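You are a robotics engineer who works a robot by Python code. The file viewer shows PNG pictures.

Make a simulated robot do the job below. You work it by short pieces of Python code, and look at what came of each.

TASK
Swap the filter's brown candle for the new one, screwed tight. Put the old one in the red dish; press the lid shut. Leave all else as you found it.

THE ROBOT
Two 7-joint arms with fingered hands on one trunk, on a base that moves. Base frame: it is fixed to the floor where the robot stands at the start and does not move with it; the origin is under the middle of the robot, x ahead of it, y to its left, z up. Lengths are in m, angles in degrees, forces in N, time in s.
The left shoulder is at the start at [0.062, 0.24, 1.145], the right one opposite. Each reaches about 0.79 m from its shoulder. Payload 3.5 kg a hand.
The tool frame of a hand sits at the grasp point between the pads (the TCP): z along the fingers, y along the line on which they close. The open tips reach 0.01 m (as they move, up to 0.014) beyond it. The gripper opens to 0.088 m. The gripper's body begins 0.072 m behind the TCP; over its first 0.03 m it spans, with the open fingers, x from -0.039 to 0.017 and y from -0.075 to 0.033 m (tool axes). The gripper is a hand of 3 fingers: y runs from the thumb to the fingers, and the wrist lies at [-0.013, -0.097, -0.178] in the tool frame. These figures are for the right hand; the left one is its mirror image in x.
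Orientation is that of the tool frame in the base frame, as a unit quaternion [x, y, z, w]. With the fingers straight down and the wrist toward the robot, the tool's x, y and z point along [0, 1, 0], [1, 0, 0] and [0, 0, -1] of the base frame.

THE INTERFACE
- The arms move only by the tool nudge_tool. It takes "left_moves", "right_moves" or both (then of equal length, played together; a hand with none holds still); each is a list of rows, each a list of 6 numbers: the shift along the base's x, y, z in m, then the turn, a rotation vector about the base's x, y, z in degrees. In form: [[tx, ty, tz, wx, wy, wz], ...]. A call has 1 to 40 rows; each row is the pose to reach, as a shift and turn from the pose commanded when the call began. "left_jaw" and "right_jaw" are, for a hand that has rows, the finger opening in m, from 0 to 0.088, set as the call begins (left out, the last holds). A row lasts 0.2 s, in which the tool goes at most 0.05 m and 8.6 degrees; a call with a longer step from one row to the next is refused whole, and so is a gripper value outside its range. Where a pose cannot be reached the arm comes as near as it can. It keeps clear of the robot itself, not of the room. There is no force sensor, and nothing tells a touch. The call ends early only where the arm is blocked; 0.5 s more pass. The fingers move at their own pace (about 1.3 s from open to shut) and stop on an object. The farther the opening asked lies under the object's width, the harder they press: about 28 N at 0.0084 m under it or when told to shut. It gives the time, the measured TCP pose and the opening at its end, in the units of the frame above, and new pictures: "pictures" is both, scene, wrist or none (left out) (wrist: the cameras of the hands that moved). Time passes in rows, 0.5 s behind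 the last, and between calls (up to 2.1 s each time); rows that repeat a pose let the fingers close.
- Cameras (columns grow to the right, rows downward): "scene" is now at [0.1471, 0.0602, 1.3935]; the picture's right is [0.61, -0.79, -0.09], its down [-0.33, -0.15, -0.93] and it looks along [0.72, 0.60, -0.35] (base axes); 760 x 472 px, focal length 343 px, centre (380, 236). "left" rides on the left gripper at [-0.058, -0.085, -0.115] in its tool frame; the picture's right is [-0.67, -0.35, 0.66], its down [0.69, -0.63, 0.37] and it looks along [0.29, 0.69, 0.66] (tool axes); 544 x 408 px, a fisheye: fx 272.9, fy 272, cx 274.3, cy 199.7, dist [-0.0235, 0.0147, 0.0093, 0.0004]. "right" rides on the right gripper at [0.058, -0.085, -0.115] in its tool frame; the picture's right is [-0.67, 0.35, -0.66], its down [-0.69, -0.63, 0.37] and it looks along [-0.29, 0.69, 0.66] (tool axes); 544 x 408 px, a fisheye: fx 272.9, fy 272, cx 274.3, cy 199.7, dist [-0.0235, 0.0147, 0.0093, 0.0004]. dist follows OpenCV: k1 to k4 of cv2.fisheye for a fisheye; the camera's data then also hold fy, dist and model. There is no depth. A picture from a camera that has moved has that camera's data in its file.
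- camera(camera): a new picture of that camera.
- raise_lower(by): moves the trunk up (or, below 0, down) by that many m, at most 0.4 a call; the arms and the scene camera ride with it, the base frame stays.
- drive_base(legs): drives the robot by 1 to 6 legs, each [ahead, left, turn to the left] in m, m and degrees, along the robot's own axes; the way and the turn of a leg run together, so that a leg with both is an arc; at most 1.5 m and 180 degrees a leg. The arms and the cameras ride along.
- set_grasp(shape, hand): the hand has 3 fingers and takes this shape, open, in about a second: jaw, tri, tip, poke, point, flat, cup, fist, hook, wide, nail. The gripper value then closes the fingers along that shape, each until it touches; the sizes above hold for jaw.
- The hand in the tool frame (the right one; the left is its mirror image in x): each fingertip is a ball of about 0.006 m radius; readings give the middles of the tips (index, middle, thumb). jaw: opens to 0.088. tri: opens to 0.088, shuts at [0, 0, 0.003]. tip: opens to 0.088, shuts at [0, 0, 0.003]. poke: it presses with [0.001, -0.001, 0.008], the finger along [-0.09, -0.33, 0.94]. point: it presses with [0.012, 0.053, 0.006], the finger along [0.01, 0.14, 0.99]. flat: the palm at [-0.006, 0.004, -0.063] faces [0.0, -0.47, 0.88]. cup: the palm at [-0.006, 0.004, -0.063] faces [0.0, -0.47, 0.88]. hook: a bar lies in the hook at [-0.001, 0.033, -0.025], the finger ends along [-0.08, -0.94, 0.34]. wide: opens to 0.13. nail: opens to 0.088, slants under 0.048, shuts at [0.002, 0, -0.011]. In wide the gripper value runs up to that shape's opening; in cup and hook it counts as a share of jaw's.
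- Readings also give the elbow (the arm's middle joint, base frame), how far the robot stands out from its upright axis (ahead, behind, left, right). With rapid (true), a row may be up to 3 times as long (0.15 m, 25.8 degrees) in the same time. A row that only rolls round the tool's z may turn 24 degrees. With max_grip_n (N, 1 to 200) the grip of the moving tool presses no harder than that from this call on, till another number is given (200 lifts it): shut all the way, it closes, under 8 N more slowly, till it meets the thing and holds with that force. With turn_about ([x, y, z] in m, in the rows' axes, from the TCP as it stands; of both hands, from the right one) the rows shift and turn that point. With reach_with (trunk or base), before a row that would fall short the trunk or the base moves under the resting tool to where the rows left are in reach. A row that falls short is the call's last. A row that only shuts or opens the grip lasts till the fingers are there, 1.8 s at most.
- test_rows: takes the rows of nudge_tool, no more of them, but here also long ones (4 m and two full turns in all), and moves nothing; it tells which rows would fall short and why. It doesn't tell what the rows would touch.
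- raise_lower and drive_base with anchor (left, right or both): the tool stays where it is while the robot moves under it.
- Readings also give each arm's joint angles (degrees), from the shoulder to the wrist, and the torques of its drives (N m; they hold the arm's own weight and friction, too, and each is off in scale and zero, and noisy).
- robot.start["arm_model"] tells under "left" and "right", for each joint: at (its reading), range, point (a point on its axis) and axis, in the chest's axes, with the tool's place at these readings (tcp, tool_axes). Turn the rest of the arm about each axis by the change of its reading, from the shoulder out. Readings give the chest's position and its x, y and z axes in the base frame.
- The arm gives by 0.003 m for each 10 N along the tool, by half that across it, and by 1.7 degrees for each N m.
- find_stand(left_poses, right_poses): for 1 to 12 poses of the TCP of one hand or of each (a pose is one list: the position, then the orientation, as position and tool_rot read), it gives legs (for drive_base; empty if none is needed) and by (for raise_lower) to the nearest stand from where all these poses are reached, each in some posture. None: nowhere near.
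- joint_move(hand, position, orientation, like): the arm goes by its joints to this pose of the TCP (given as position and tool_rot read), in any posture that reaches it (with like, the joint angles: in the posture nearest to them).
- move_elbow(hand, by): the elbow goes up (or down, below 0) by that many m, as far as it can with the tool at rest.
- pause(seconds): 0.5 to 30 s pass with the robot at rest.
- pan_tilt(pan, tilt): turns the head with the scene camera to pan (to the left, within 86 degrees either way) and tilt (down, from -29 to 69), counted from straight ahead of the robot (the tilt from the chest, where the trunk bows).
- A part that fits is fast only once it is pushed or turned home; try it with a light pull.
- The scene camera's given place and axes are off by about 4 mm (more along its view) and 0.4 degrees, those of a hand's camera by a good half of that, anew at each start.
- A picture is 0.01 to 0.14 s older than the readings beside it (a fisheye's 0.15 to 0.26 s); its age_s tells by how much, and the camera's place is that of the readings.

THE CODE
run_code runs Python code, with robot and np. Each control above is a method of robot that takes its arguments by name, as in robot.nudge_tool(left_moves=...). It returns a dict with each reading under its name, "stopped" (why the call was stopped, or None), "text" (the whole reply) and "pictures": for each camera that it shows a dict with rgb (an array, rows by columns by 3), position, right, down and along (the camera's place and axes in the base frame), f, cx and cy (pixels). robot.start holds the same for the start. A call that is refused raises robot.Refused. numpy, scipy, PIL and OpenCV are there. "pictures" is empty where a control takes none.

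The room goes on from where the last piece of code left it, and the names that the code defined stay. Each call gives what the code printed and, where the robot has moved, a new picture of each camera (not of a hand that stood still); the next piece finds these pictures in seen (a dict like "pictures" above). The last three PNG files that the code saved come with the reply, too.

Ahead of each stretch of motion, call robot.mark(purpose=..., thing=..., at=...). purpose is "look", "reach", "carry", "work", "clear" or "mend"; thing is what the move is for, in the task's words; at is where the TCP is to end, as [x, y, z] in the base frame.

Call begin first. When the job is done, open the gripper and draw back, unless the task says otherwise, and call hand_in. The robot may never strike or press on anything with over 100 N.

Request:
begin()

```text
The code runs in /workdir/runs/start0.
clock: 0.0
left_position: [0.4199, 0.3708, 1.0188]
left_tool_rot: [0.707, 0.707, -0.001, 0.0]
left_opening: 0.0877
left_shape: jaw
left_fingertips: [[-0.0052, 0.0486, 0.0025], [0.0092, 0.05, 0.0036], [0.0001, -0.0505, 0.0013]]
left_joint angles: [28.3, 41.6, 26.0, 130.0, 152.9, 164.2, 121.7]
left_joint torques: [7.43, 7.15, 2.45, 1.83, -0.06, -0.07, 0.02]
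left_elbow: [0.1857, 0.435, 0.9532]
right_position: [0.4842, -0.012, 1.1383]
right_tool_rot: [0.707, 0.707, -0.001, 0.0]
right_opening: 0.0875
right_shape: jaw
right_fingertips: [[0.0051, 0.0492, 0.0022], [-0.0093, 0.0502, 0.0033], [-0.0001, -0.0501, 0.0014]]
right_joint angles: [128.9, 47.9, -88.7, 105.7, -121.4, 92.7, -120.7]
right_joint torques: [12.88, 4.9, 7.78, -3.83, -0.58, -0.39, -0.04]
right_elbow: [0.3114, -0.3032, 1.3408]
trunk travel left (down, up): [-0.225, 0.23]
robot x, y, heading: [0.002, -0.0011, 0.1]
stands out: [0.547, 0.246, 0.509, 0.361]
chest position: [0.0154, 0.0017, 1.1486]
chest axes: [[0.9898, -0.0002, -0.1426], [0.0, 1.0, -0.0011], [0.1426, 0.0011, 0.9898]]
head pan, tilt: [38.0, 14.3]
at 0 s; pictures: scene, right, left
```

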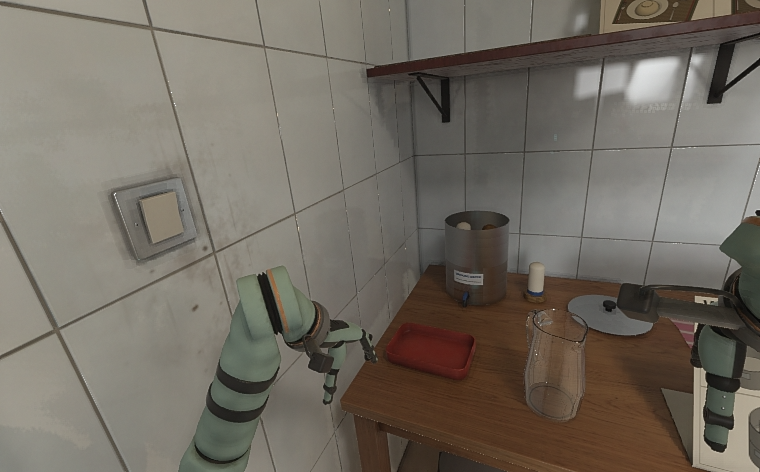

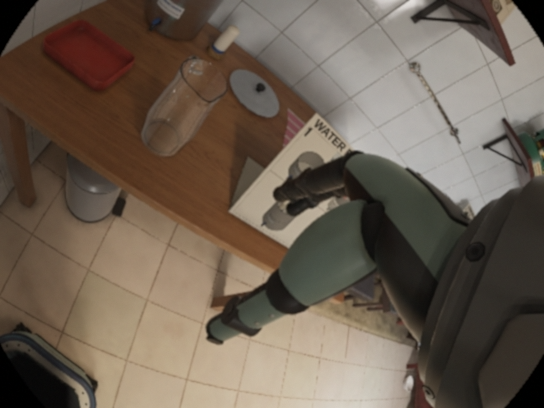

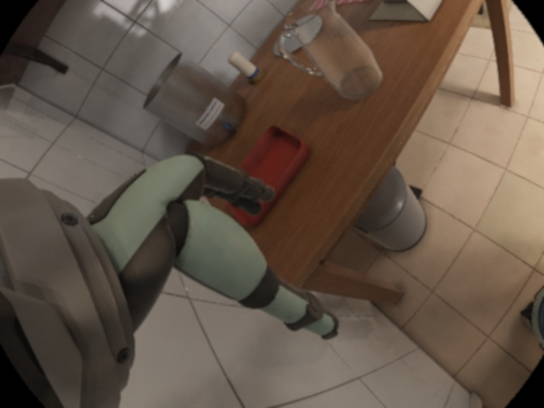

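```python
import numpy as np, cv2
from PIL import Image
s=robot.start
print(s.keys())
print(s['text'])
for k,p in s['pictures'].items():
    print(k,{a:(b if a!='rgb' else b.shape) for a,b in p.items()})
print(s['arm_model'])
def crop(p,box,sc,name):
    im=Image.fromarray(p['rgb'] if isinstance(p,dict) else p).crop(box)
    im=im.resize((int(im.width*sc),int(im.height*sc)),Image.BICUBIC); im.save(name)
crop(s['pictures']['scene'],(370,180,760,440),3,'a.png')
```

```text
dict_keys(['stopped', 'text', 'clock', 'left_position', 'left_tool_rot', 'left_opening', 'left_shape', 'left_fingertips', 'left_joint angles', 'left_joint torques', 'left_elbow', 'right_position', 'right_tool_rot', 'right_opening', 'right_shape', 'right_fingertips', 'right_joint angles', 'right_joint torques', 'right_elbow', 'trunk travel left (down, up)', 'robot x, y, heading', 'stands out', 'chest position', 'chest axes', 'head pan, tilt', 'pictures', 'arm_model'])
clock: 0.0
left_position: [0.4199, 0.3708, 1.0188]
left_tool_rot: [0.707, 0.707, -0.001, 0.0]
left_opening: 0.0877
left_shape: jaw
left_fingertips: [[-0.0052, 0.0486, 0.0025], [0.0092, 0.05, 0.0036], [0.0001, -0.0505, 0.0013]]
left_joint angles: [28.3, 41.6, 26.0, 130.0, 152.9, 164.2, 121.7]
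left_joint torques: [7.43, 7.15, 2.45, 1.83, -0.06, -0.07, 0.02]
left_elbow: [0.1857, 0.435, 0.9532]
right_position: [0.4842, -0.012, 1.1383]
right_tool_rot: [0.707, 0.707, -0.001, 0.0]
right_opening: 0.0875
right_shape: jaw
right_fingertips: [[0.0051, 0.0492, 0.0022], [-0.0093, 0.0502, 0.0033], [-0.0001, -0.0501, 0.0014]]
right_joint angles: [128.9, 47.9, -88.7, 105.7, -121.4, 92.7, -120.7]
right_joint torques: [12.88, 4.9, 7.78, -3.83, -0.58, -0.39, -0.04]
right_elbow: [0.3114, -0.3032, 1.3408]
trunk travel left (down, up): [-0.225, 0.23]
robot x, y, heading: [0.002, -0.0011, 0.1]
stands out: [0.547, 0.246, 0.509, 0.361]
chest position: [0.0154, 0.0017, 1.1486]
chest axes: [[0.9898, -0.0002, -0.1426], [0.0, 1.0, -0.0011], [0.1426, 0.0011, 0.9898]]
head pan, tilt: [38.0, 14.3]
scene {'position': array([0.1471, 0.0602, 1.3935]), 'right': array([ 0.6088, -0.7885, -0.0869]), 'down': array([-0.3305, -0.1526, -0.9314]), 'along': array([ 0.7212,  0.5958, -0.3535]), 'f': 342.7, 'cx': 380.0, 'cy': 236.0, 'age_s': 0.105, 'rgb': (472, 760, 3)}
right {'position': array([0.3969, 0.0458, 1.2545]), 'right': array([ 0.3516, -0.6683,  0.6555]), 'down': array([-0.6292, -0.6872, -0.3631]), 'along': array([ 0.6932, -0.2847, -0.6622]), 'f': 272.9, 'cx': 274.3, 'cy': 199.7, 'fy': 272.0, 'dist': array([-0.0235,  0.0147,  0.0093,  0.0004]), 'model': 'fisheye', 'age_s': 0.168, 'rgb': (408, 544, 3)}
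left {'position': array([0.333 , 0.3135, 1.1337]), 'right': array([-0.3493, -0.6695, -0.6556]), 'down': array([-0.63  ,  0.6857, -0.3645]), 'along': array([ 0.6935,  0.2857, -0.6613]), 'f': 272.9, 'cx': 274.3, 'cy': 199.7, 'fy': 272.0, 'dist': array([-0.0235,  0.0147,  0.0093,  0.0004]), 'model': 'fisheye', 'age_s': 0.21, 'rgb': (408, 544, 3)}
{'left': {'at': [28.27, 41.55, 25.98, 130.0, 152.92, 164.15, 121.74], 'range': [[-66.0, 170.0], [-23.0, 147.0], [-147.0, 147.0], [2.0, 144.0], [-164.0, 164.0], [-164.0, 164.0], [-172.0, 172.0]], 'point': [[0.0365, 0.1718, 0.001], [0.0459, 0.2384, 0.0034], [0.0851, 0.2955, -0.0546], [0.1967, 0.4348, -0.1705], [0.2432, 0.43, -0.0867], [0.294, 0.382, 0.0947], [0.3331, 0.382, 0.056]], 'axis': [[0.001, -0.955, -0.2965], [0.8795, -0.1403, 0.4548], [-0.4332, -0.632, 0.6426], [0.5626, -0.7466, -0.355], [-0.2609, 0.2471, -0.9332], [-0.8736, 0.4557, -0.1711], [-0.7108, -0.001, 0.7034]], 'slides': [False, False, False, False, False, False, False], 'tcp': [0.4155, 0.3695, -0.0673], 'tool_axes': [[-0.0001, 1.0, 0.0013], [0.9895, -0.0001, 0.1444], [0.1444, 0.0013, -0.9895]]}, 'right': {'at': [128.88, 47.95, -88.72, 105.74, -121.41, 92.72, -120.74], 'range': [[-66.0, 170.0], [-23.0, 147.0], [-147.0, 147.0], [2.0, 144.0], [-164.0, 164.0], [-164.0, 164.0], [-172.0, 172.0]], 'point': [[0.0366, -0.1743, 0.0007], [0.052, -0.2321, 0.0316], [0.1123, -0.2619, 0.092], [0.2639, -0.3048, 0.2348], [0.3027, -0.2175, 0.2437], [0.3393, -0.0279, 0.2218], [0.3784, -0.0278, 0.1831]], 'axis': [[-0.0007, -0.9557, 0.2945], [0.6299, -0.2291, -0.7421], [0.667, -0.3298, 0.668], [-0.6386, 0.2087, 0.7407], [0.1883, 0.9757, -0.1125], [-0.169, 0.4438, -0.8801], [0.7103, 0.0016, -0.7039]], 'slides': [False, False, False, False, False, False, False], 'tcp': [0.4607, -0.0148,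 0.0598], 'tool_axes': [[-0.0008, 1.0, 0.0015], [0.9896, 0.0006, 0.1436], [0.1436, 0.0016, -0.9896]]}}
at 0 s; pictures: a.png
```

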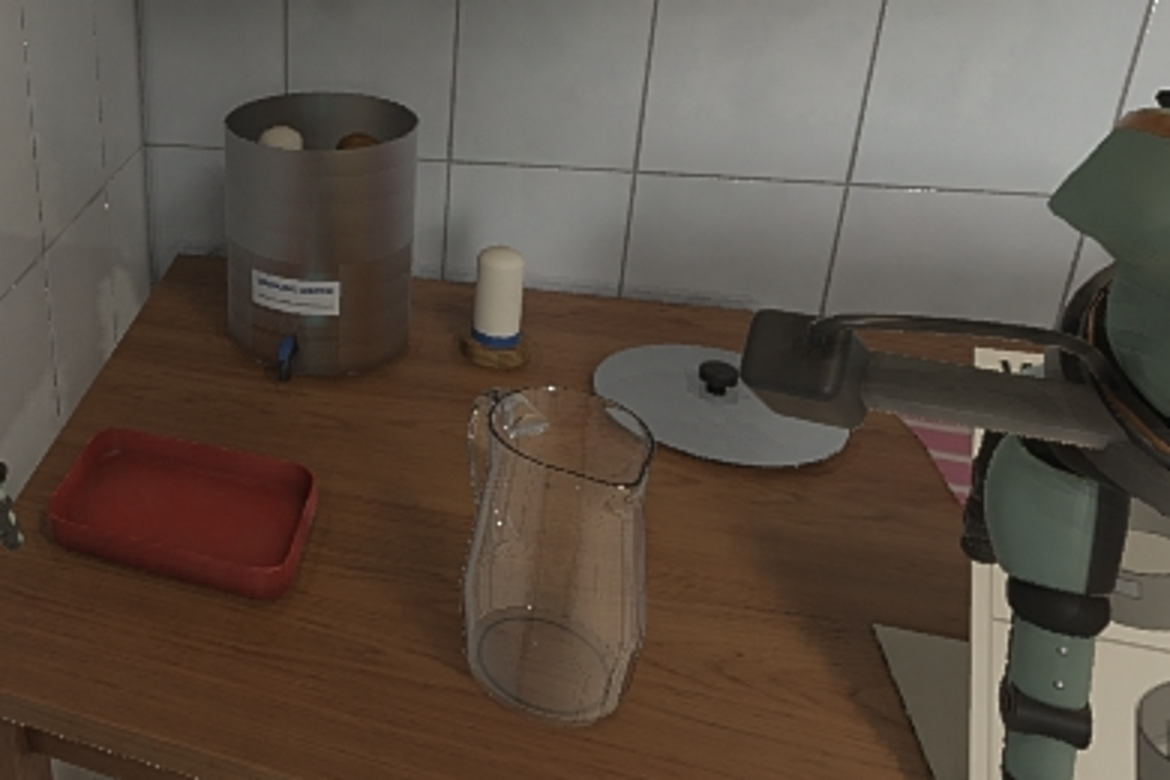

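```python
def ray(p,u,v):
    if p.get('model')=='fisheye':
        K=np.array([[p['f'],0,p['cx']],[0,p['fy'],p['cy']],[0,0,1.]])
        x=(u-p['cx'])/p['f']; y=(v-p['cy'])/p['fy']; td=np.hypot(x,y); k=p['dist']; th=td
        for _ in range(30):
            th-= (th*(1+k[0]*th**2+k[1]*th**4+k[2]*th**6+k[3]*th**8)-td)/(1+3*k[0]*th**2+5*k[1]*th**4+7*k[2]*th**6+9*k[3]*th**8)
        d=np.array([np.sin(th)*x/max(td,1e-9),np.sin(th)*y/max(td,1e-9),np.cos(th)])
    else:
        d=np.array([(u-p['cx'])/p['f'],(v-p['cy'])/p['f'],1.])
    d=d[0]*np.array(p['right'])+d[1]*np.array(p['down'])+d[2]*np.array(p['along'])
    return np.array(p['position']),d/np.linalg.norm(d)
def proj(p,X):
    X=np.atleast_2d(X)-np.array(p['position'])
    c=np.stack([X@p['right'],X@p['down'],X@p['along']],1)
    if p.get('model')=='fisheye':
        r=np.hypot(c[:,0],c[:,1]); th=np.arctan2(r,c[:,2]); k=p['dist']
        td=th*(1+k[0]*th**2+k[1]*th**4+k[2]*th**6+k[3]*th**8)
        return np.stack([p['cx']+p['f']*td*c[:,0]/r,p['cy']+p['fy']*td*c[:,1]/r],1)
    return np.stack([p['cx']+p['f']*c[:,0]/c[:,2],p['cy']+p['f']*c[:,1]/c[:,2]],1)
def onz(p,u,v,z):
    o,d=ray(p,u,v); return o+d*(z-o[2])/d[2]
def tri(obs):
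    A=np.zeros((3,3));b=np.zeros(3);R=[]
    for p,u,v in obs:
        o,d=ray(p,u,v);M=np.eye(3)-np.outer(d,d);A+=M;b+=M@o;R.append((o,M))
    X=np.linalg.solve(A,b)
    return X.round(4),[round(float(np.linalg.norm(M@(X-o))),4) for o,M in R]
def grid(p,box,sc,name,step=20,pts=None,gain=1.0,gamma=1.0):
    rgb=p['rgb'] if isinstance(p,dict) else p
    rgb=(np.clip((rgb/255.*gain),0,1)**gamma*255).astype(np.uint8)
    im=Image.fromarray(rgb).crop(box)
    im=np.array(im.resize((int(im.width*sc),int(im.height*sc)),Image.BICUBIC))
    if step:
      for u in range((box[0]//step+1)*step,box[2],step):
        x=int((u-box[0]+.5)*sc); cv2.line(im,(x,0),(x,8),(255,255,0),1); cv2.putText(im,str(u),(x-12,20),0,.4,(255,255,0),1)
      for v in range((box[1]//step+1)*step,box[3],step):
        y=int((v-box[1]+.5)*sc); cv2.line(im,(0,y),(8,y),(255,255,0),1); cv2.putText(im,str(v),(10,y+4),0,.4,(255,255,0),1)
    if pts is not None:
        for u,v in pts:
            if abs(u)<5000 and abs(v)<5000: cv2.circle(im,(int((u-box[0]+.5)*sc),int((v-box[1]+.5)*sc)),1,(0,255,0),-1)
    Image.fromarray(im).save(name)
P0=s['pictures']
grid(P0['right'],(20,0,340,230),4,'a.png',gamma=.8)
grid(P0['left'],(130,0,450,240),4,'b.png',gamma=.8)
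```

```text
at 0 s; pictures: a.png, b.png
```

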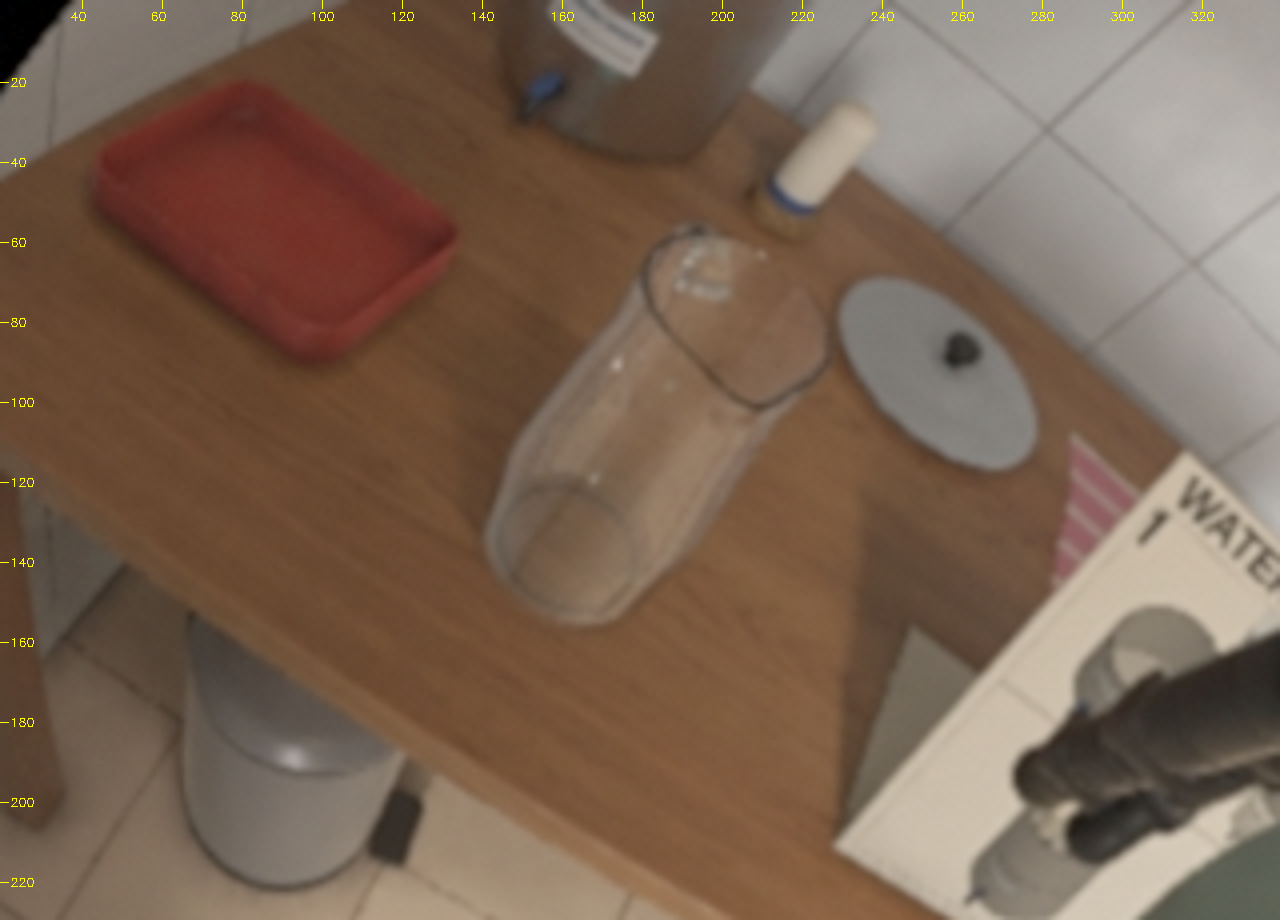

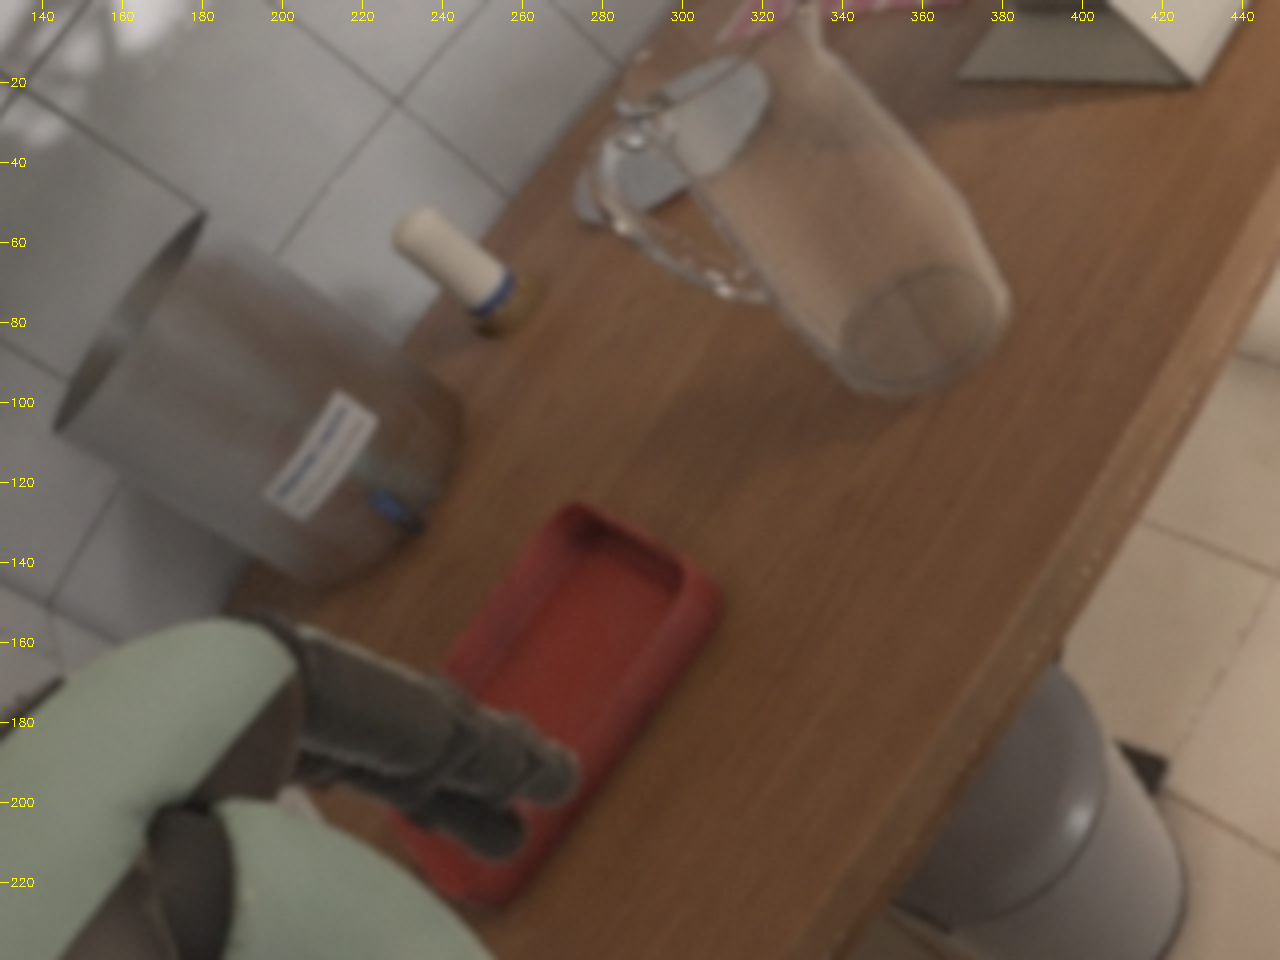

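```python
S,R,L=P0['scene'],P0['right'],P0['left']
print('newcandle top',tri([(S,536.3,264),(R,234,27.5),(L,231.5,54.5)]))
print('blue band',tri([(S,534.8,292),(R,216.5,49.5),(L,252,73)]))
print('knob',tri([(S,609,304.5),(R,259.5,86.5)]))
print('tap blue',tri([(S,465.5,296),(R,155.5,21.5),(L,226,125.5)]))
print('label BR',tri([(S,482.5,284.5),(R,178,18),(L,223.5,104.5)]))
print('jug bottom',tri([(S,551,400),(R,161,135.5),(L,360,81)]))
print('card corner',tri([(S,661,388),(R,247,155.5),(L,369,18.5)]))
robot.mark(purpose='look',thing='instruction card and table',at=[0.4842,-0.012,1.1383])
r=robot.pan_tilt(pan=0,tilt=25)
print(r['text'])
```

```text
newcandle top (array([1.2231, 0.3065, 0.8757]), [0.002, 0.0018, 0.0017])
blue band (array([1.2362, 0.3084, 0.7655]), [0.0016, 0.0051, 0.0066])
knob (array([1.2918, 0.1016, 0.7487]), [0.0004, 0.0004])
tap blue (array([1.0593, 0.478 , 0.7913]), [0.0011, 0.003, 0.0035])
label BR (array([1.1054, 0.4391, 0.8238]), [0.0022, 0.0007, 0.0024])
jug bottom (array([0.8071, 0.1598, 0.7484]), [0.0026, 0.0025, 0.0009])
card corner (array([ 0.9687, -0.0313,  0.7521]), [0.001, 0.0008, 0.0003])
clock: 1.4
left_position: [0.4195, 0.3707, 1.0189]
left_tool_rot: [0.707, 0.707, -0.001, 0.0]
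left_opening: 0.0877
left_shape: jaw
left_fingertips: [[-0.0052, 0.0486, 0.0025], [0.0092, 0.05, 0.0036], [0.0001, -0.0505, 0.0013]]
left_joint angles: [28.2, 41.7, 26.0, 130.0, 153.0, 164.3, 121.8]
left_joint torques: [7.53, 7.02, 2.5, 1.85, -0.04, -0.1, -0.01]
left_elbow: [0.1857, 0.435, 0.9532]
right_position: [0.4845, -0.012, 1.1383]
right_tool_rot: [0.707, 0.707, -0.002, 0.0]
right_opening: 0.0875
right_shape: jaw
right_fingertips: [[0.0051, 0.0492, 0.0022], [-0.0093, 0.0502, 0.0033], [-0.0001, -0.0501, 0.0014]]
right_joint angles: [128.9, 47.9, -88.8, 105.6, -121.3, 92.7, -120.9]
right_joint torques: [12.69, 5.19, 7.85, -3.5, -0.57, -0.33, -0.01]
right_elbow: [0.3114, -0.3032, 1.3408]
trunk travel left (down, up): [-0.225, 0.23]
robot x, y, heading: [0.002, -0.0011, 0.1]
stands out: [0.548, 0.246, 0.51, 0.361]
chest position: [0.0154, 0.0017, 1.1486]
chest axes: [[0.9898, -0.0002, -0.1426], [0.0, 1.0, -0.0011], [0.1426, 0.0011, 0.9898]]
head pan, tilt: [0.1, 25.0]
at 1 s; pictures: scene
```

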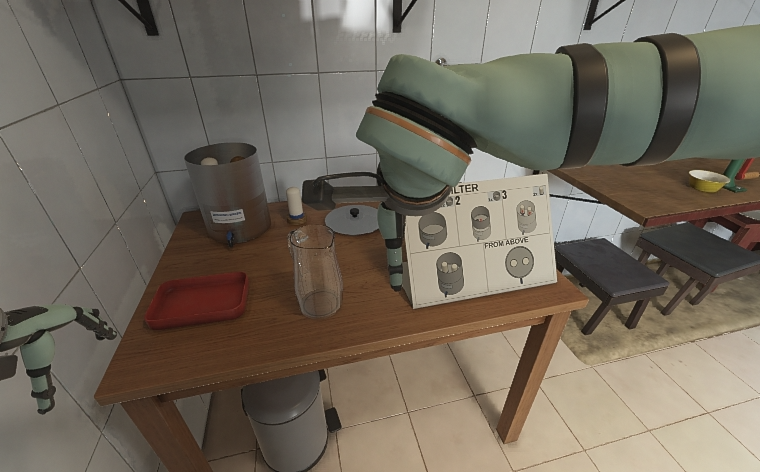

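```python
S1=seen['scene']
print({a:b for a,b in S1.items() if a!='rgb'})
grid(S1,(390,165,570,315),7,'a.png',step=0)
grid(S1,(130,130,400,340),5,'b.png',gamma=.8)
grid(R,(220,100,400,260),6,'c.png',step=0)
```

```text
{'position': array([0.1635, 0.0016, 1.373 ]), 'right': array([ 1.1e-03, -1.0e+00,  9.0e-04]), 'down': array([-0.5478, -0.0014, -0.8366]), 'along': array([ 8.366e-01,  5.000e-04, -5.478e-01]), 'f': 342.7, 'cx': 380.0, 'cy': 236.0, 'age_s': 0.107}
at 1 s; pictures: a.png, b.png, c.png
```

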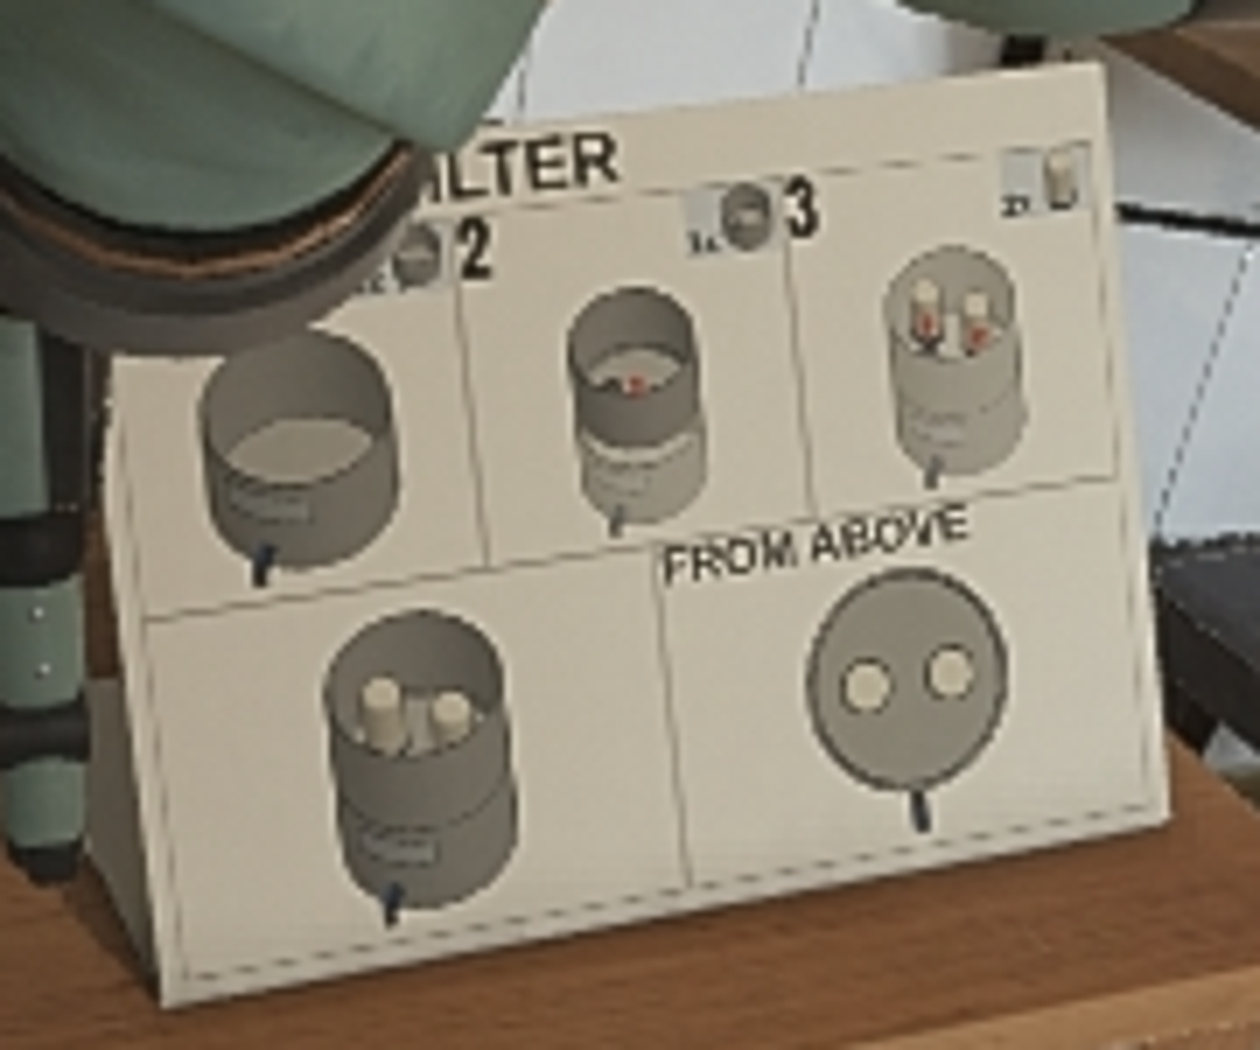

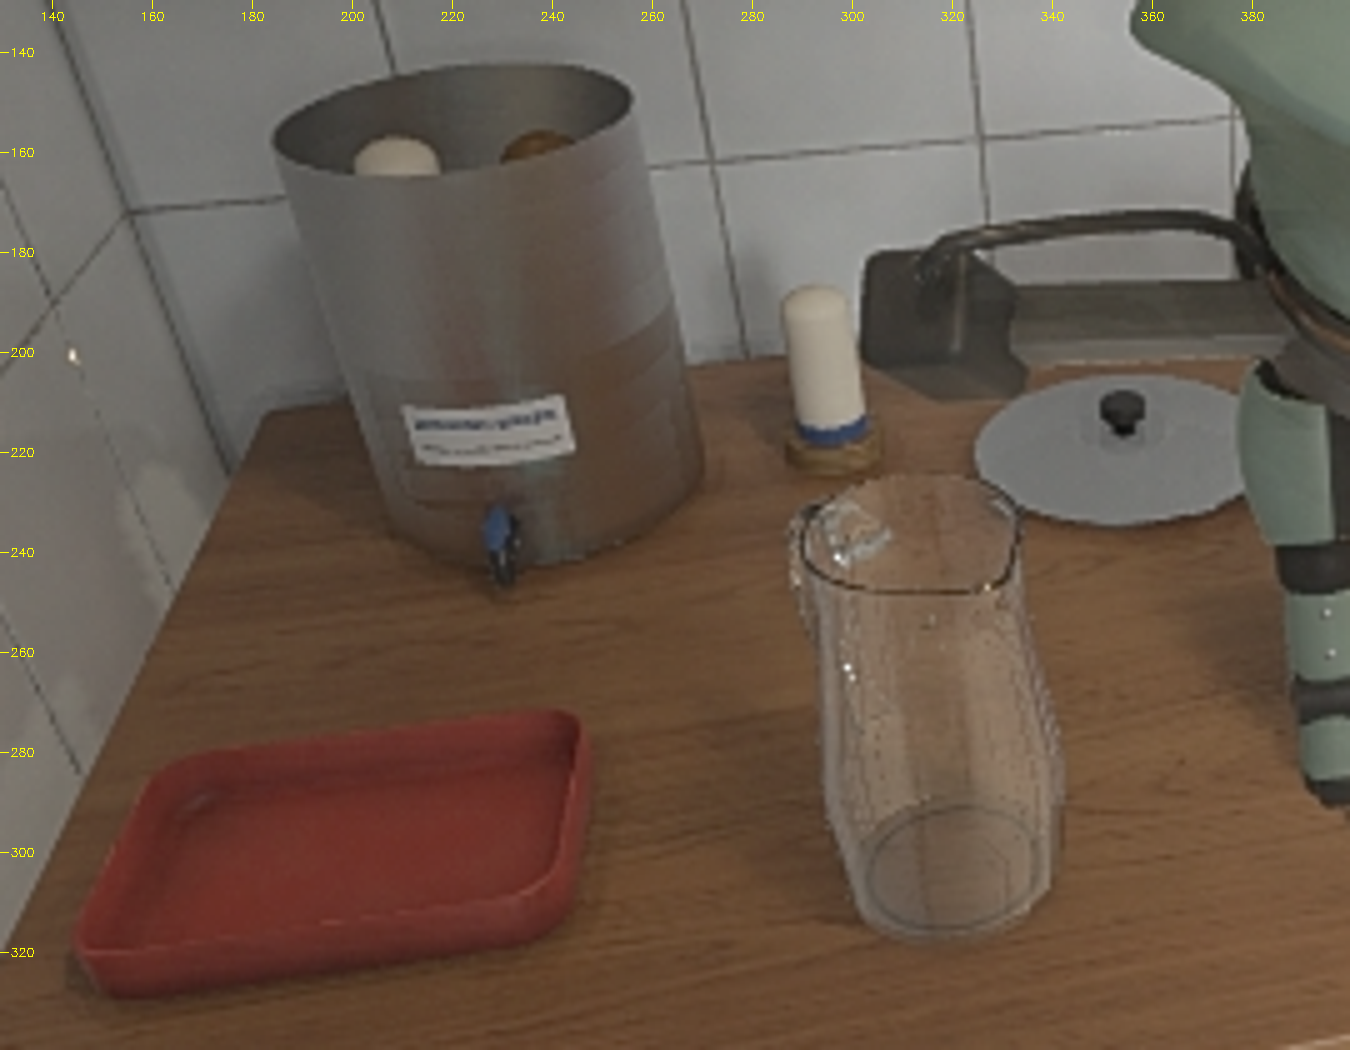

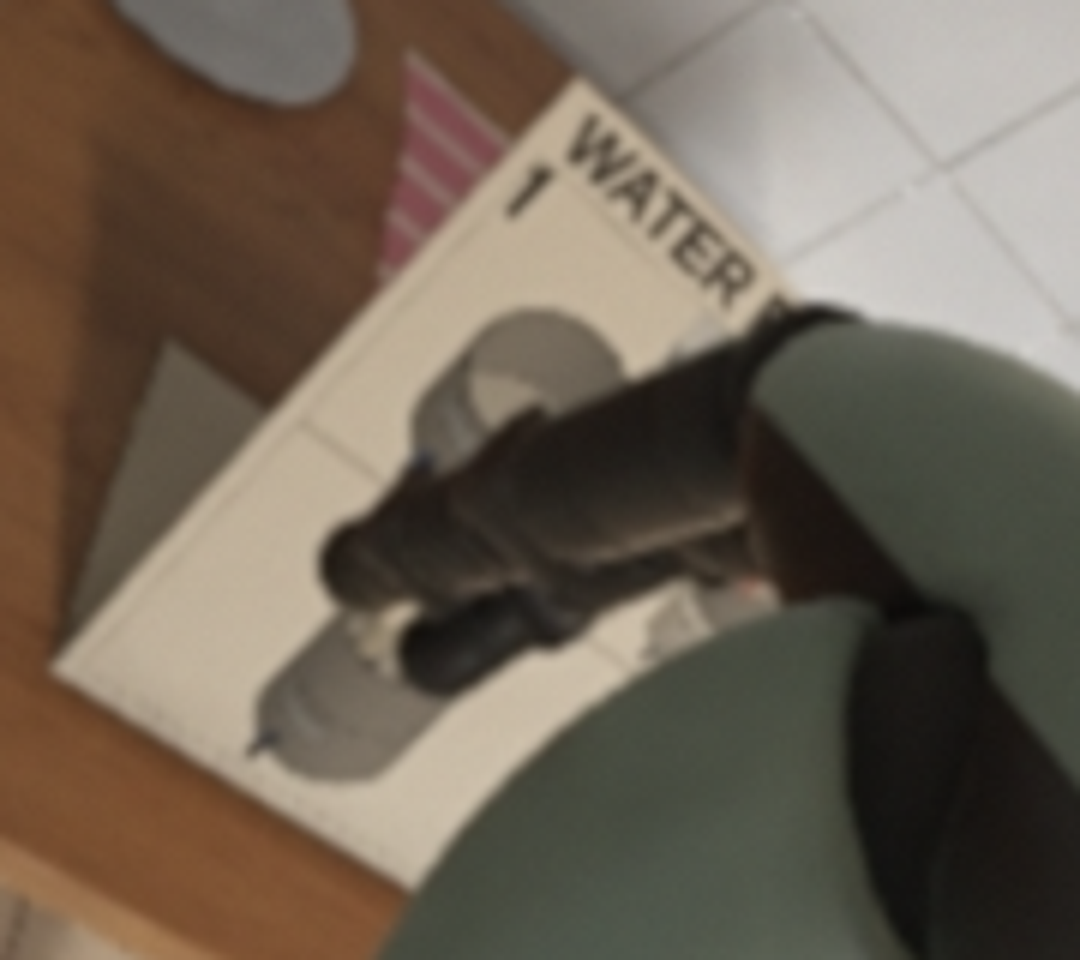

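```python
print('table corner FL',tri([(S,341,402),(S1,95,399)]))
print('card corner low',tri([(S1,413.2,308.5),(R,228.3,211),(L,428,20.5)]))
for z in (0.74,0.75):
  print(z)
  for n,(u,v) in dict(FL=(95,399),FR=(589,299),BL=(183,212),back=(285,200.5),dishFL=(150,328),dishFR=(240,317),potfront=(237,242),lidL=(324.5,221),lidF=(353,234),lidB=(354,204.5),hold=(296,224),jug=(320,303),cardR=(557,282)).items():
    print(' ',n,onz(S1,u,v,z).round(3))
from scipy.optimize import least_squares
def circ_fit(obs,x0,fixz=None):
    # obs: list of (p,[(u,v)..]); params cx,cy,z,r
    th=np.linspace(0,2*np.pi,1441)
    def res(x):
        z=x[2] if fixz is None else fixz
        C=np.stack([x[0]+x[3]*np.cos(th),x[1]+x[3]*np.sin(th),np.full_like(th,z)],1)
        out=[]
        for p,pts in obs:
            q=proj(p,C)
            for uv in pts:
                a=q[:-1];b=q[1:];ab=b-a;t=np.clip(((uv-a)*ab).sum(1)/(ab*ab).sum(1),0,1)
                d=uv-(a+t[:,None]*ab);i=np.argmin((d*d).sum(1))
                out.append((ab[i,0]*d[i,1]-ab[i,1]*d[i,0])/np.linalg.norm(ab[i]))
        return np.array(out)
    o=least_squares(res,x0,diff_step=1e-4);return o.x.round(4),np.abs(o.fun).max().round(2)
def c2(box,sc,pts): return [np.array([box[0]+x/sc-.5,box[1]+y/sc-.5]) for x,y in pts]
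rimS1=c2((130,130),5,[(273,140),(400,77),(520,64),(633,100),(560,150),(400,176),(310,167)])
rimS=c2((370,180),3,[(225,120),(320,92),(417,120),(320,150),(260,142),(380,144)])
rimL=c2((130,0),4,[(53,431),(207,212),(110,300),(150,335)])
print(circ_fit([(S1,rimS1),(S,rimS),(L,rimL)],[1.2,.5,1.0,.1]))
print('white top',tri([(S1,209,157.5),(S,463.5,222)]))
print('brown top',tri([(S1,238.5,156),(S,489,224.5)]))
```

```text
table corner FL (array([0.5703, 0.588 , 0.7065]), [0.0016, 0.0016])
card corner low (array([ 0.7924, -0.0828,  0.7425]), [0.0013, 0.0018, 0.0028])
0.74
  FL [0.548 0.558 0.74 ]
  FR [ 0.829 -0.549  0.74 ]
  BL [1.294 0.745 0.74 ]
  back [1.389 0.383 0.74 ]
  dishFL [0.728 0.551 0.74 ]
  dishFR [0.763 0.348 0.74 ]
  potfront [1.093 0.471 0.74 ]
  lidL [1.229 0.203 0.74 ]
  lidF [1.142 0.094 0.74 ]
  lidB [1.355 0.104 0.74 ]
  hold [1.207 0.301 0.74 ]
  jug [0.812 0.158 0.74 ]
  cardR [ 0.896 -0.494  0.74 ]
0.75
  FL [0.542 0.549 0.75 ]
  FR [ 0.818 -0.54   0.75 ]
  BL [1.276 0.734 0.75 ]
  back [1.369 0.377 0.75 ]
  dishFL [0.719 0.543 0.75 ]
  dishFR [0.754 0.343 0.75 ]
  potfront [1.078 0.464 0.75 ]
  lidL [1.212 0.2   0.75 ]
  lidF [1.127 0.093 0.75 ]
  lidB [1.337 0.103 0.75 ]
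  hold [1.191 0.297 0.75 ]
  jug [0.802 0.155 0.75 ]
  cardR [ 0.885 -0.486  0.75 ]
(array([1.1812, 0.4928, 1.0142, 0.1026]), np.float64(3.33))
white top (array([1.3663, 0.6265, 0.9278]), [0.0009, 0.0009])
brown top (array([1.4288, 0.5447, 0.9095]), [0.0003, 0.0003])
at 1 s; pictures: none, as the robot has not moved
```

```python
grid(R,(0,300,140,408),6,'a.png',gamma=.6)
grid(S1,(60,330,400,472),3.5,'b.png',gamma=.7)
grid(S,(340,0,760,170),3,'c.png',gamma=.7)
q=[0.707,0.707,0,0]
from scipy.spatial.transform import Rotation as Rot
def qyaw(a,tilt=0): # fingers down, yaw a (deg, ccw); tilt>0 leans finger tips forward
    return (Rot.from_euler('z',a,degrees=True)*Rot.from_euler('y',-tilt,degrees=True)*Rot.from_quat([0.70711,0.70711,0,0])).as_quat().round(5).tolist()
for hand in ('left','right'):
  for yaw in (14,50,-20):
    print(hand,yaw,robot.find_stand(**{hand+'_poses':[[1.2,0.46,0.96]+qyaw(yaw),[1.2,0.46,1.15]+qyaw(yaw),[1.21,0.30,0.86]+qyaw(yaw)]})['text'])
```

```text
left 14 legs: [[0.375, 0.225, 0.0], [0.0, 0.0, -60.0]]
by: 0.0
left 50 legs: [[0.45, 0.15, 0.0], [0.0, 0.0, -60.0]]
by: -0.1
left -20 legs: None
by: None
right 14 legs: [[0.45, 0.15, 0.0], [0.0, 0.0, 90.0]]
by: -0.1
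right 50 legs: [[0.45, 0.15, 0.0], [0.0, 0.0, 90.0]]
by: -0.1
right -20 legs: [[0.45, 0.15, 0.0], [0.0, 0.0, 90.0]]
by: -0.1
at 1 s; pictures: scene, a.png, b.png, c.png
```

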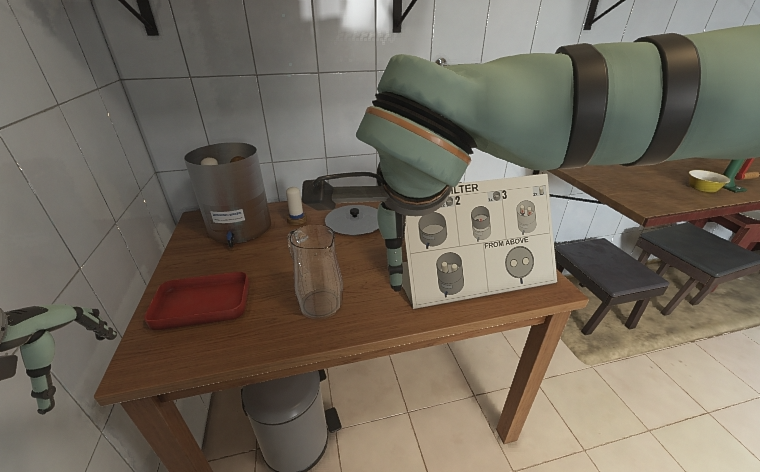

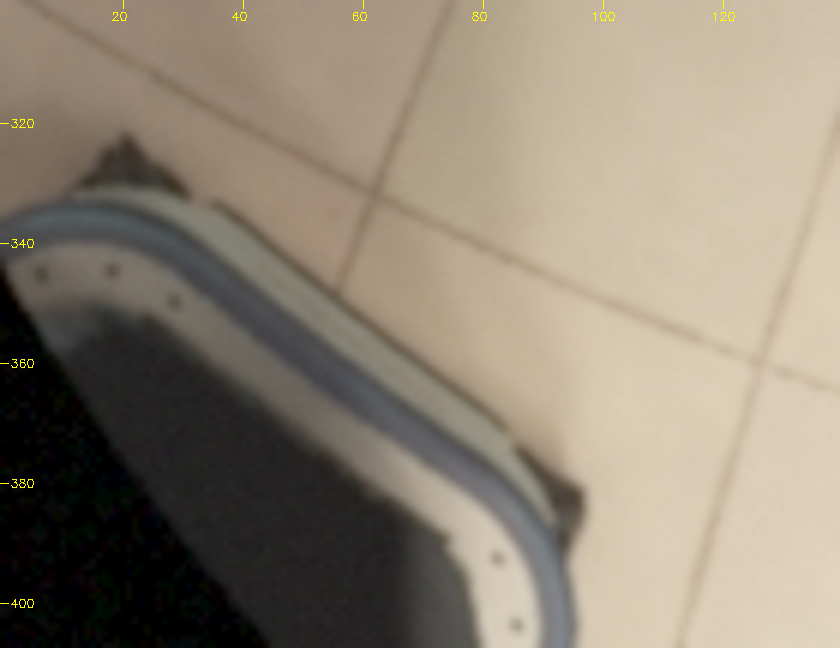

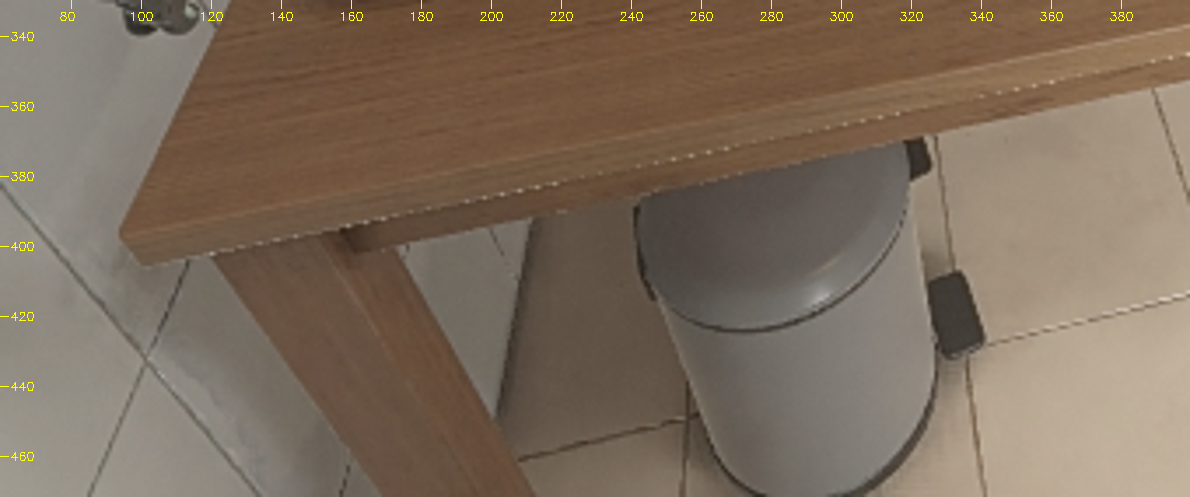

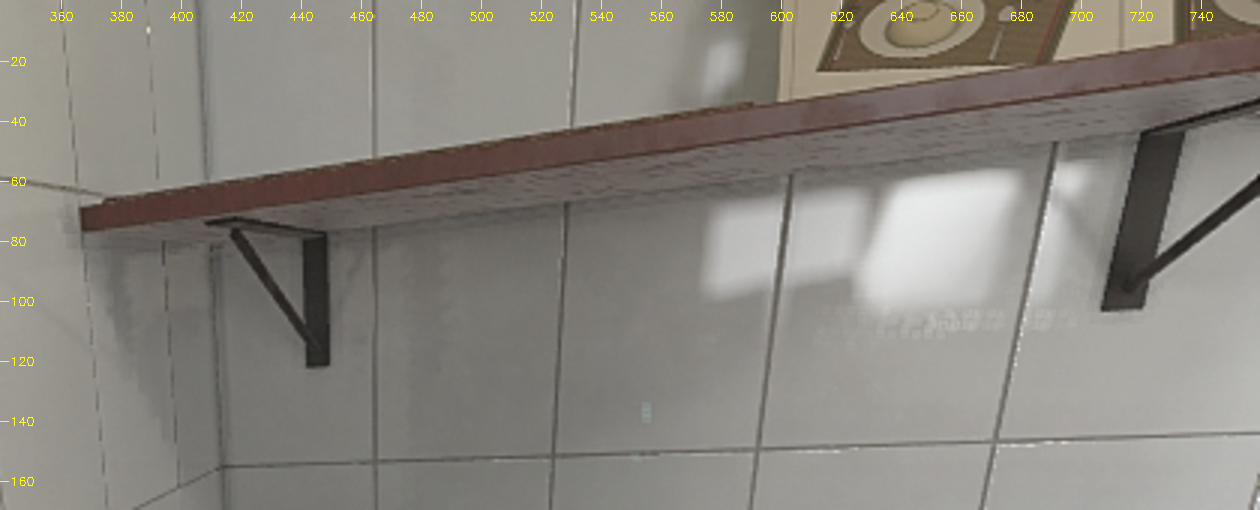

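```python
A=np.radians(14.2); U=np.array([np.cos(A),np.sin(A),0]); V=np.array([-np.sin(A),np.cos(A),0])
def uv(X): X=np.array(X); return np.array([X@U,X@V,X[2]]).round(3)
for z in (0.05,0.15,0.25): print('base',z,onz(R,21,322,z).round(3),onz(R,96,381,z).round(3),onz(R,60,353,z).round(3))
print('bin bottom front',uv(onz(R,88,221,0)),uv(onz(L,425,220,0)),'pedal',uv(tri([(S1,333,419),(R,118,206),(L,415,191)])[0]))
print('bin top',uv(tri([(S1,294,416),(R,93,188),(L,399,204)])[0]))
print('left wall base',uv(onz(S1,202,450,0)),uv(onz(S1,212,395,0)))
print('right leg foot',uv(onz(S1,505,444,0)))
print('left leg foot',uv(onz(R,28,206,0)),uv(onz(L,400,303,0)))
def onu(p,u_,v_,ud):
    o,d=ray(p,u_,v_); return o+d*(ud-o@U)/(d@U)
def onv(p,u_,v_,vd):
    o,d=ray(p,u_,v_); return o+d*(vd-o@V)/(d@V)
for ud in (1.43,1.46): print('bracket',uv(onu(S,445,121,ud)),uv(onu(S,445,78,ud)),uv(onu(S,714,102,ud)),'corner',uv(onu(S,413,155,ud)),uv(onu(S1,155,172,ud)))
print('shelf front left',uv(onv(S,367,76,0.47)), 'switch',uv(onv(S,160,217,0.47)))
print('corner tri',tri([(S,413,155),(S1,155,172)]))
print('card top',uv(tri([(R,316,112.5),(S,695,296)])[0]))
print('jug top',uv(tri([(S1,312,235),(R,205,78),(S,560,324)])[0]))
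```

```text
base 0.05 [0.216 0.182 0.05 ] [ 0.212 -0.187  0.05 ] [ 0.221 -0.008  0.05 ]
base 0.15 [0.231 0.171 0.15 ] [ 0.228 -0.167  0.15 ] [ 0.236 -0.004  0.15 ]
base 0.25 [0.246 0.16  0.25 ] [ 0.243 -0.148  0.25 ] [0.25  0.001 0.25 ]
bin bottom front [0.785 0.059 0.   ] [0.804 0.042 0.   ] pedal [ 0.905 -0.037  0.049]
bin top [0.825 0.084 0.264]
left wall base [0.936 0.451 0.   ] [ 1.162  0.449 -0.   ]
right leg foot [ 0.679 -0.66   0.   ]
left leg foot [0.687 0.341 0.   ] [0.675 0.384 0.   ]
bracket [1.43  0.328 1.323] [1.43  0.325 1.463] [ 1.43  -0.408  1.325] corner [1.43  0.454 1.207] [1.43  0.445 0.907]
bracket [1.46  0.335 1.322] [1.46  0.332 1.465] [ 1.46  -0.418  1.323] corner [1.46  0.464 1.203] [1.46  0.456 0.896]
shelf front left [1.114 0.47  1.475] switch [0.433 0.47  1.282]
corner tri (array([ 0.0991, -0.0068,  1.3987]), [0.0306, 0.0306])
card top [ 0.821 -0.239  1.048]
jug top [ 0.84  -0.047  0.94 ]
at 1 s; pictures: none, as the robot has not moved
```

```python
for x in (0.7,0.75,0.8,0.85,0.9,0.95):
    t=robot.test_rows(right_moves=[[x-0.4845,-0.2,0.96-1.138,0,0,0]])
    print(x,t['text'])
for x in (0.7,0.75,0.8,0.85):
    print(x,robot.find_stand(right_poses=[[x,-0.24,0.96]+qyaw(0)])['text'])
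```

```text
0.7 every row is in reach
right fingertips at the last pose, as now bent (base frame): [[0.747, -0.209, 0.96], [0.748, -0.223, 0.959], [0.648, -0.214, 0.961]]
0.75 every row is in reach
right fingertips at the last pose, as now bent (base frame): [[0.797, -0.209, 0.96], [0.798, -0.223, 0.959], [0.698, -0.214, 0.961]]
0.8 right hand would fall short: row 1 (row 1: joint 7 at its end (1 is at the shoulder); short by 0.057 m and 0.0 degrees; the last pose is in reach with the trunk moved by -0.1 m; with reach_with the robot looks for a place from which the rows are in reach)
right fingertips at the last pose, as now bent (base frame): [[0.847, -0.209, 0.96], [0.848, -0.223, 0.959], [0.748, -0.214, 0.961]]
0.85 right hand would fall short: row 1 (row 1: joint 7 at its end (1 is at the shoulder); short by 0.118 m and 0.0 degrees; no clear posture reaches the last pose from here; it does with the base 0.1 m ahead and 0.0 to the left and the trunk moved by -0.15; with reach_with the robot looks for a place from which the rows are in reach)
right fingertips at the last pose, as now bent (base frame): [[0.897, -0.209, 0.96], [0.898, -0.223, 0.959], [0.798, -0.214, 0.961]]
0.9 right hand would fall short: row 1 (row 1: joint 7 at its end (1 is at the shoulder); short by 0.175 m and 0.0 degrees; no clear posture reaches the last pose from here; it does with the base 0.2 m ahead and 0.0 to the left; with reach_with the robot looks for a place from which the rows are in reach)
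right fingertips at the last pose, as now bent (base frame): [[0.947, -0.209, 0.96], [0.948, -0.223, 0.959], [0.848, -0.214, 0.961]]
0.95 right hand would fall short: row 1 (row 1: joint 7 at its end (1 is at the shoulder); short by 0.232 m and 0.0 degrees; no clear posture reaches the last pose from here; it does with the base 0.2 m ahead and 0.0 to the left and the trunk moved by -0.15; with reach_with the robot looks for a place from which the rows are in reach)
right fingertips at the last pose, as now bent (base frame): [[0.997, -0.209, 0.96], [0.998, -0.223, 0.959], [0.898, -0.214, 0.961]]
0.7 legs: [[0.075, 0.0, 0.0]]
by: 0.0
0.75 legs: [[0.075, 0.0, 0.0]]
by: -0.1
0.8 legs: [[0.15, 0.0, 0.0]]
by: -0.1
0.85 legs: [[0.225, 0.0, 0.0]]
by: 0.0
at 1 s; pictures: scene
```

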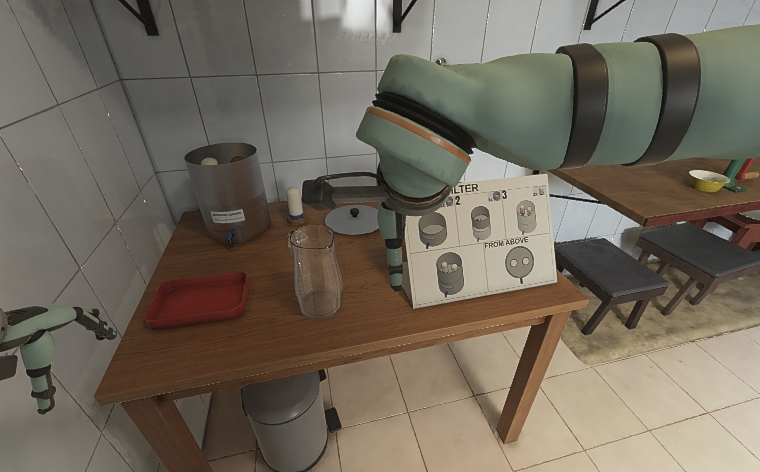

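```python
for x in np.arange(0.76,0.85,0.01):
    t=robot.test_rows(right_moves=[[x-0.4845,-0.2,0.96-1.138,0,0,0]])
    print(round(x,2),t['text'].split('\n')[0][:260])
robot.mark(purpose='look',thing='room between the base and the table',at=[0.4845,-0.012,1.1383])
r=robot.pan_tilt(pan=10,tilt=66)
```

```text
0.76 right hand would fall short: row 1 (row 1: joint 7 at its end (1 is at the shoulder); short by 0.007 m and 0.0 degrees; another posture of the arm reaches the last pose; with reach_with the robot looks for a place from which the rows are in reach)
0.77 right hand would fall short: row 1 (row 1: joint 7 at its end (1 is at the shoulder); short by 0.02 m and 0.0 degrees; the last pose is in reach with the trunk moved by -0.15 m; with reach_with the robot looks for a place from which the rows are in reach)
0.78 right hand would fall short: row 1 (row 1: joint 7 at its end (1 is at the shoulder); short by 0.032 m and 0.0 degrees; the last pose is in reach with the trunk moved by -0.05 m; with reach_with the robot looks for a place from which the rows are in reach)
0.79 right hand would fall short: row 1 (row 1: joint 7 at its end (1 is at the shoulder); short by 0.044 m and 0.0 degrees; the last pose is in reach with the trunk moved by -0.1 m; with reach_with the robot looks for a place from which the rows are in reach)
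0.8 right hand would fall short: row 1 (row 1: joint 7 at its end (1 is at the shoulder); short by 0.057 m and 0.0 degrees; the last pose is in reach with the trunk moved by -0.1 m; with reach_with the robot looks for a place from which the rows are in reach)
0.81 right hand would fall short: row 1 (row 1: joint 7 at its end (1 is at the shoulder); short by 0.069 m and 0.0 degrees; the last pose is in reach with the trunk moved by -0.15 m; with reach_with the robot looks for a place from which the rows are in reach)
0.82 right hand would fall short: row 1 (row 1: joint 7 at its end (1 is at the shoulder); short by 0.082 m and 0.0 degrees; the last pose is in reach with the trunk moved by -0.2 m; with reach_with the robot looks for a place from which the rows are in reach)
0.83 right hand would fall short: row 1 (row 1: joint 7 at its end (1 is at the shoulder); short by 0.093 m and 0.0 degrees; no clear posture reaches the last pose from here; it does with the base 0.1 m ahead and 0.0 to the left and the trunk moved by -0.15; with r
0.84 right hand would fall short: row 1 (row 1: joint 7 at its end (1 is at the shoulder); short by 0.108 m and 0.0 degrees; no clear posture reaches the last pose from here; it does with the base 0.1 m ahead and 0.0 to the left and the trunk moved by -0.15; with r
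at 3 s; pictures: scene
```

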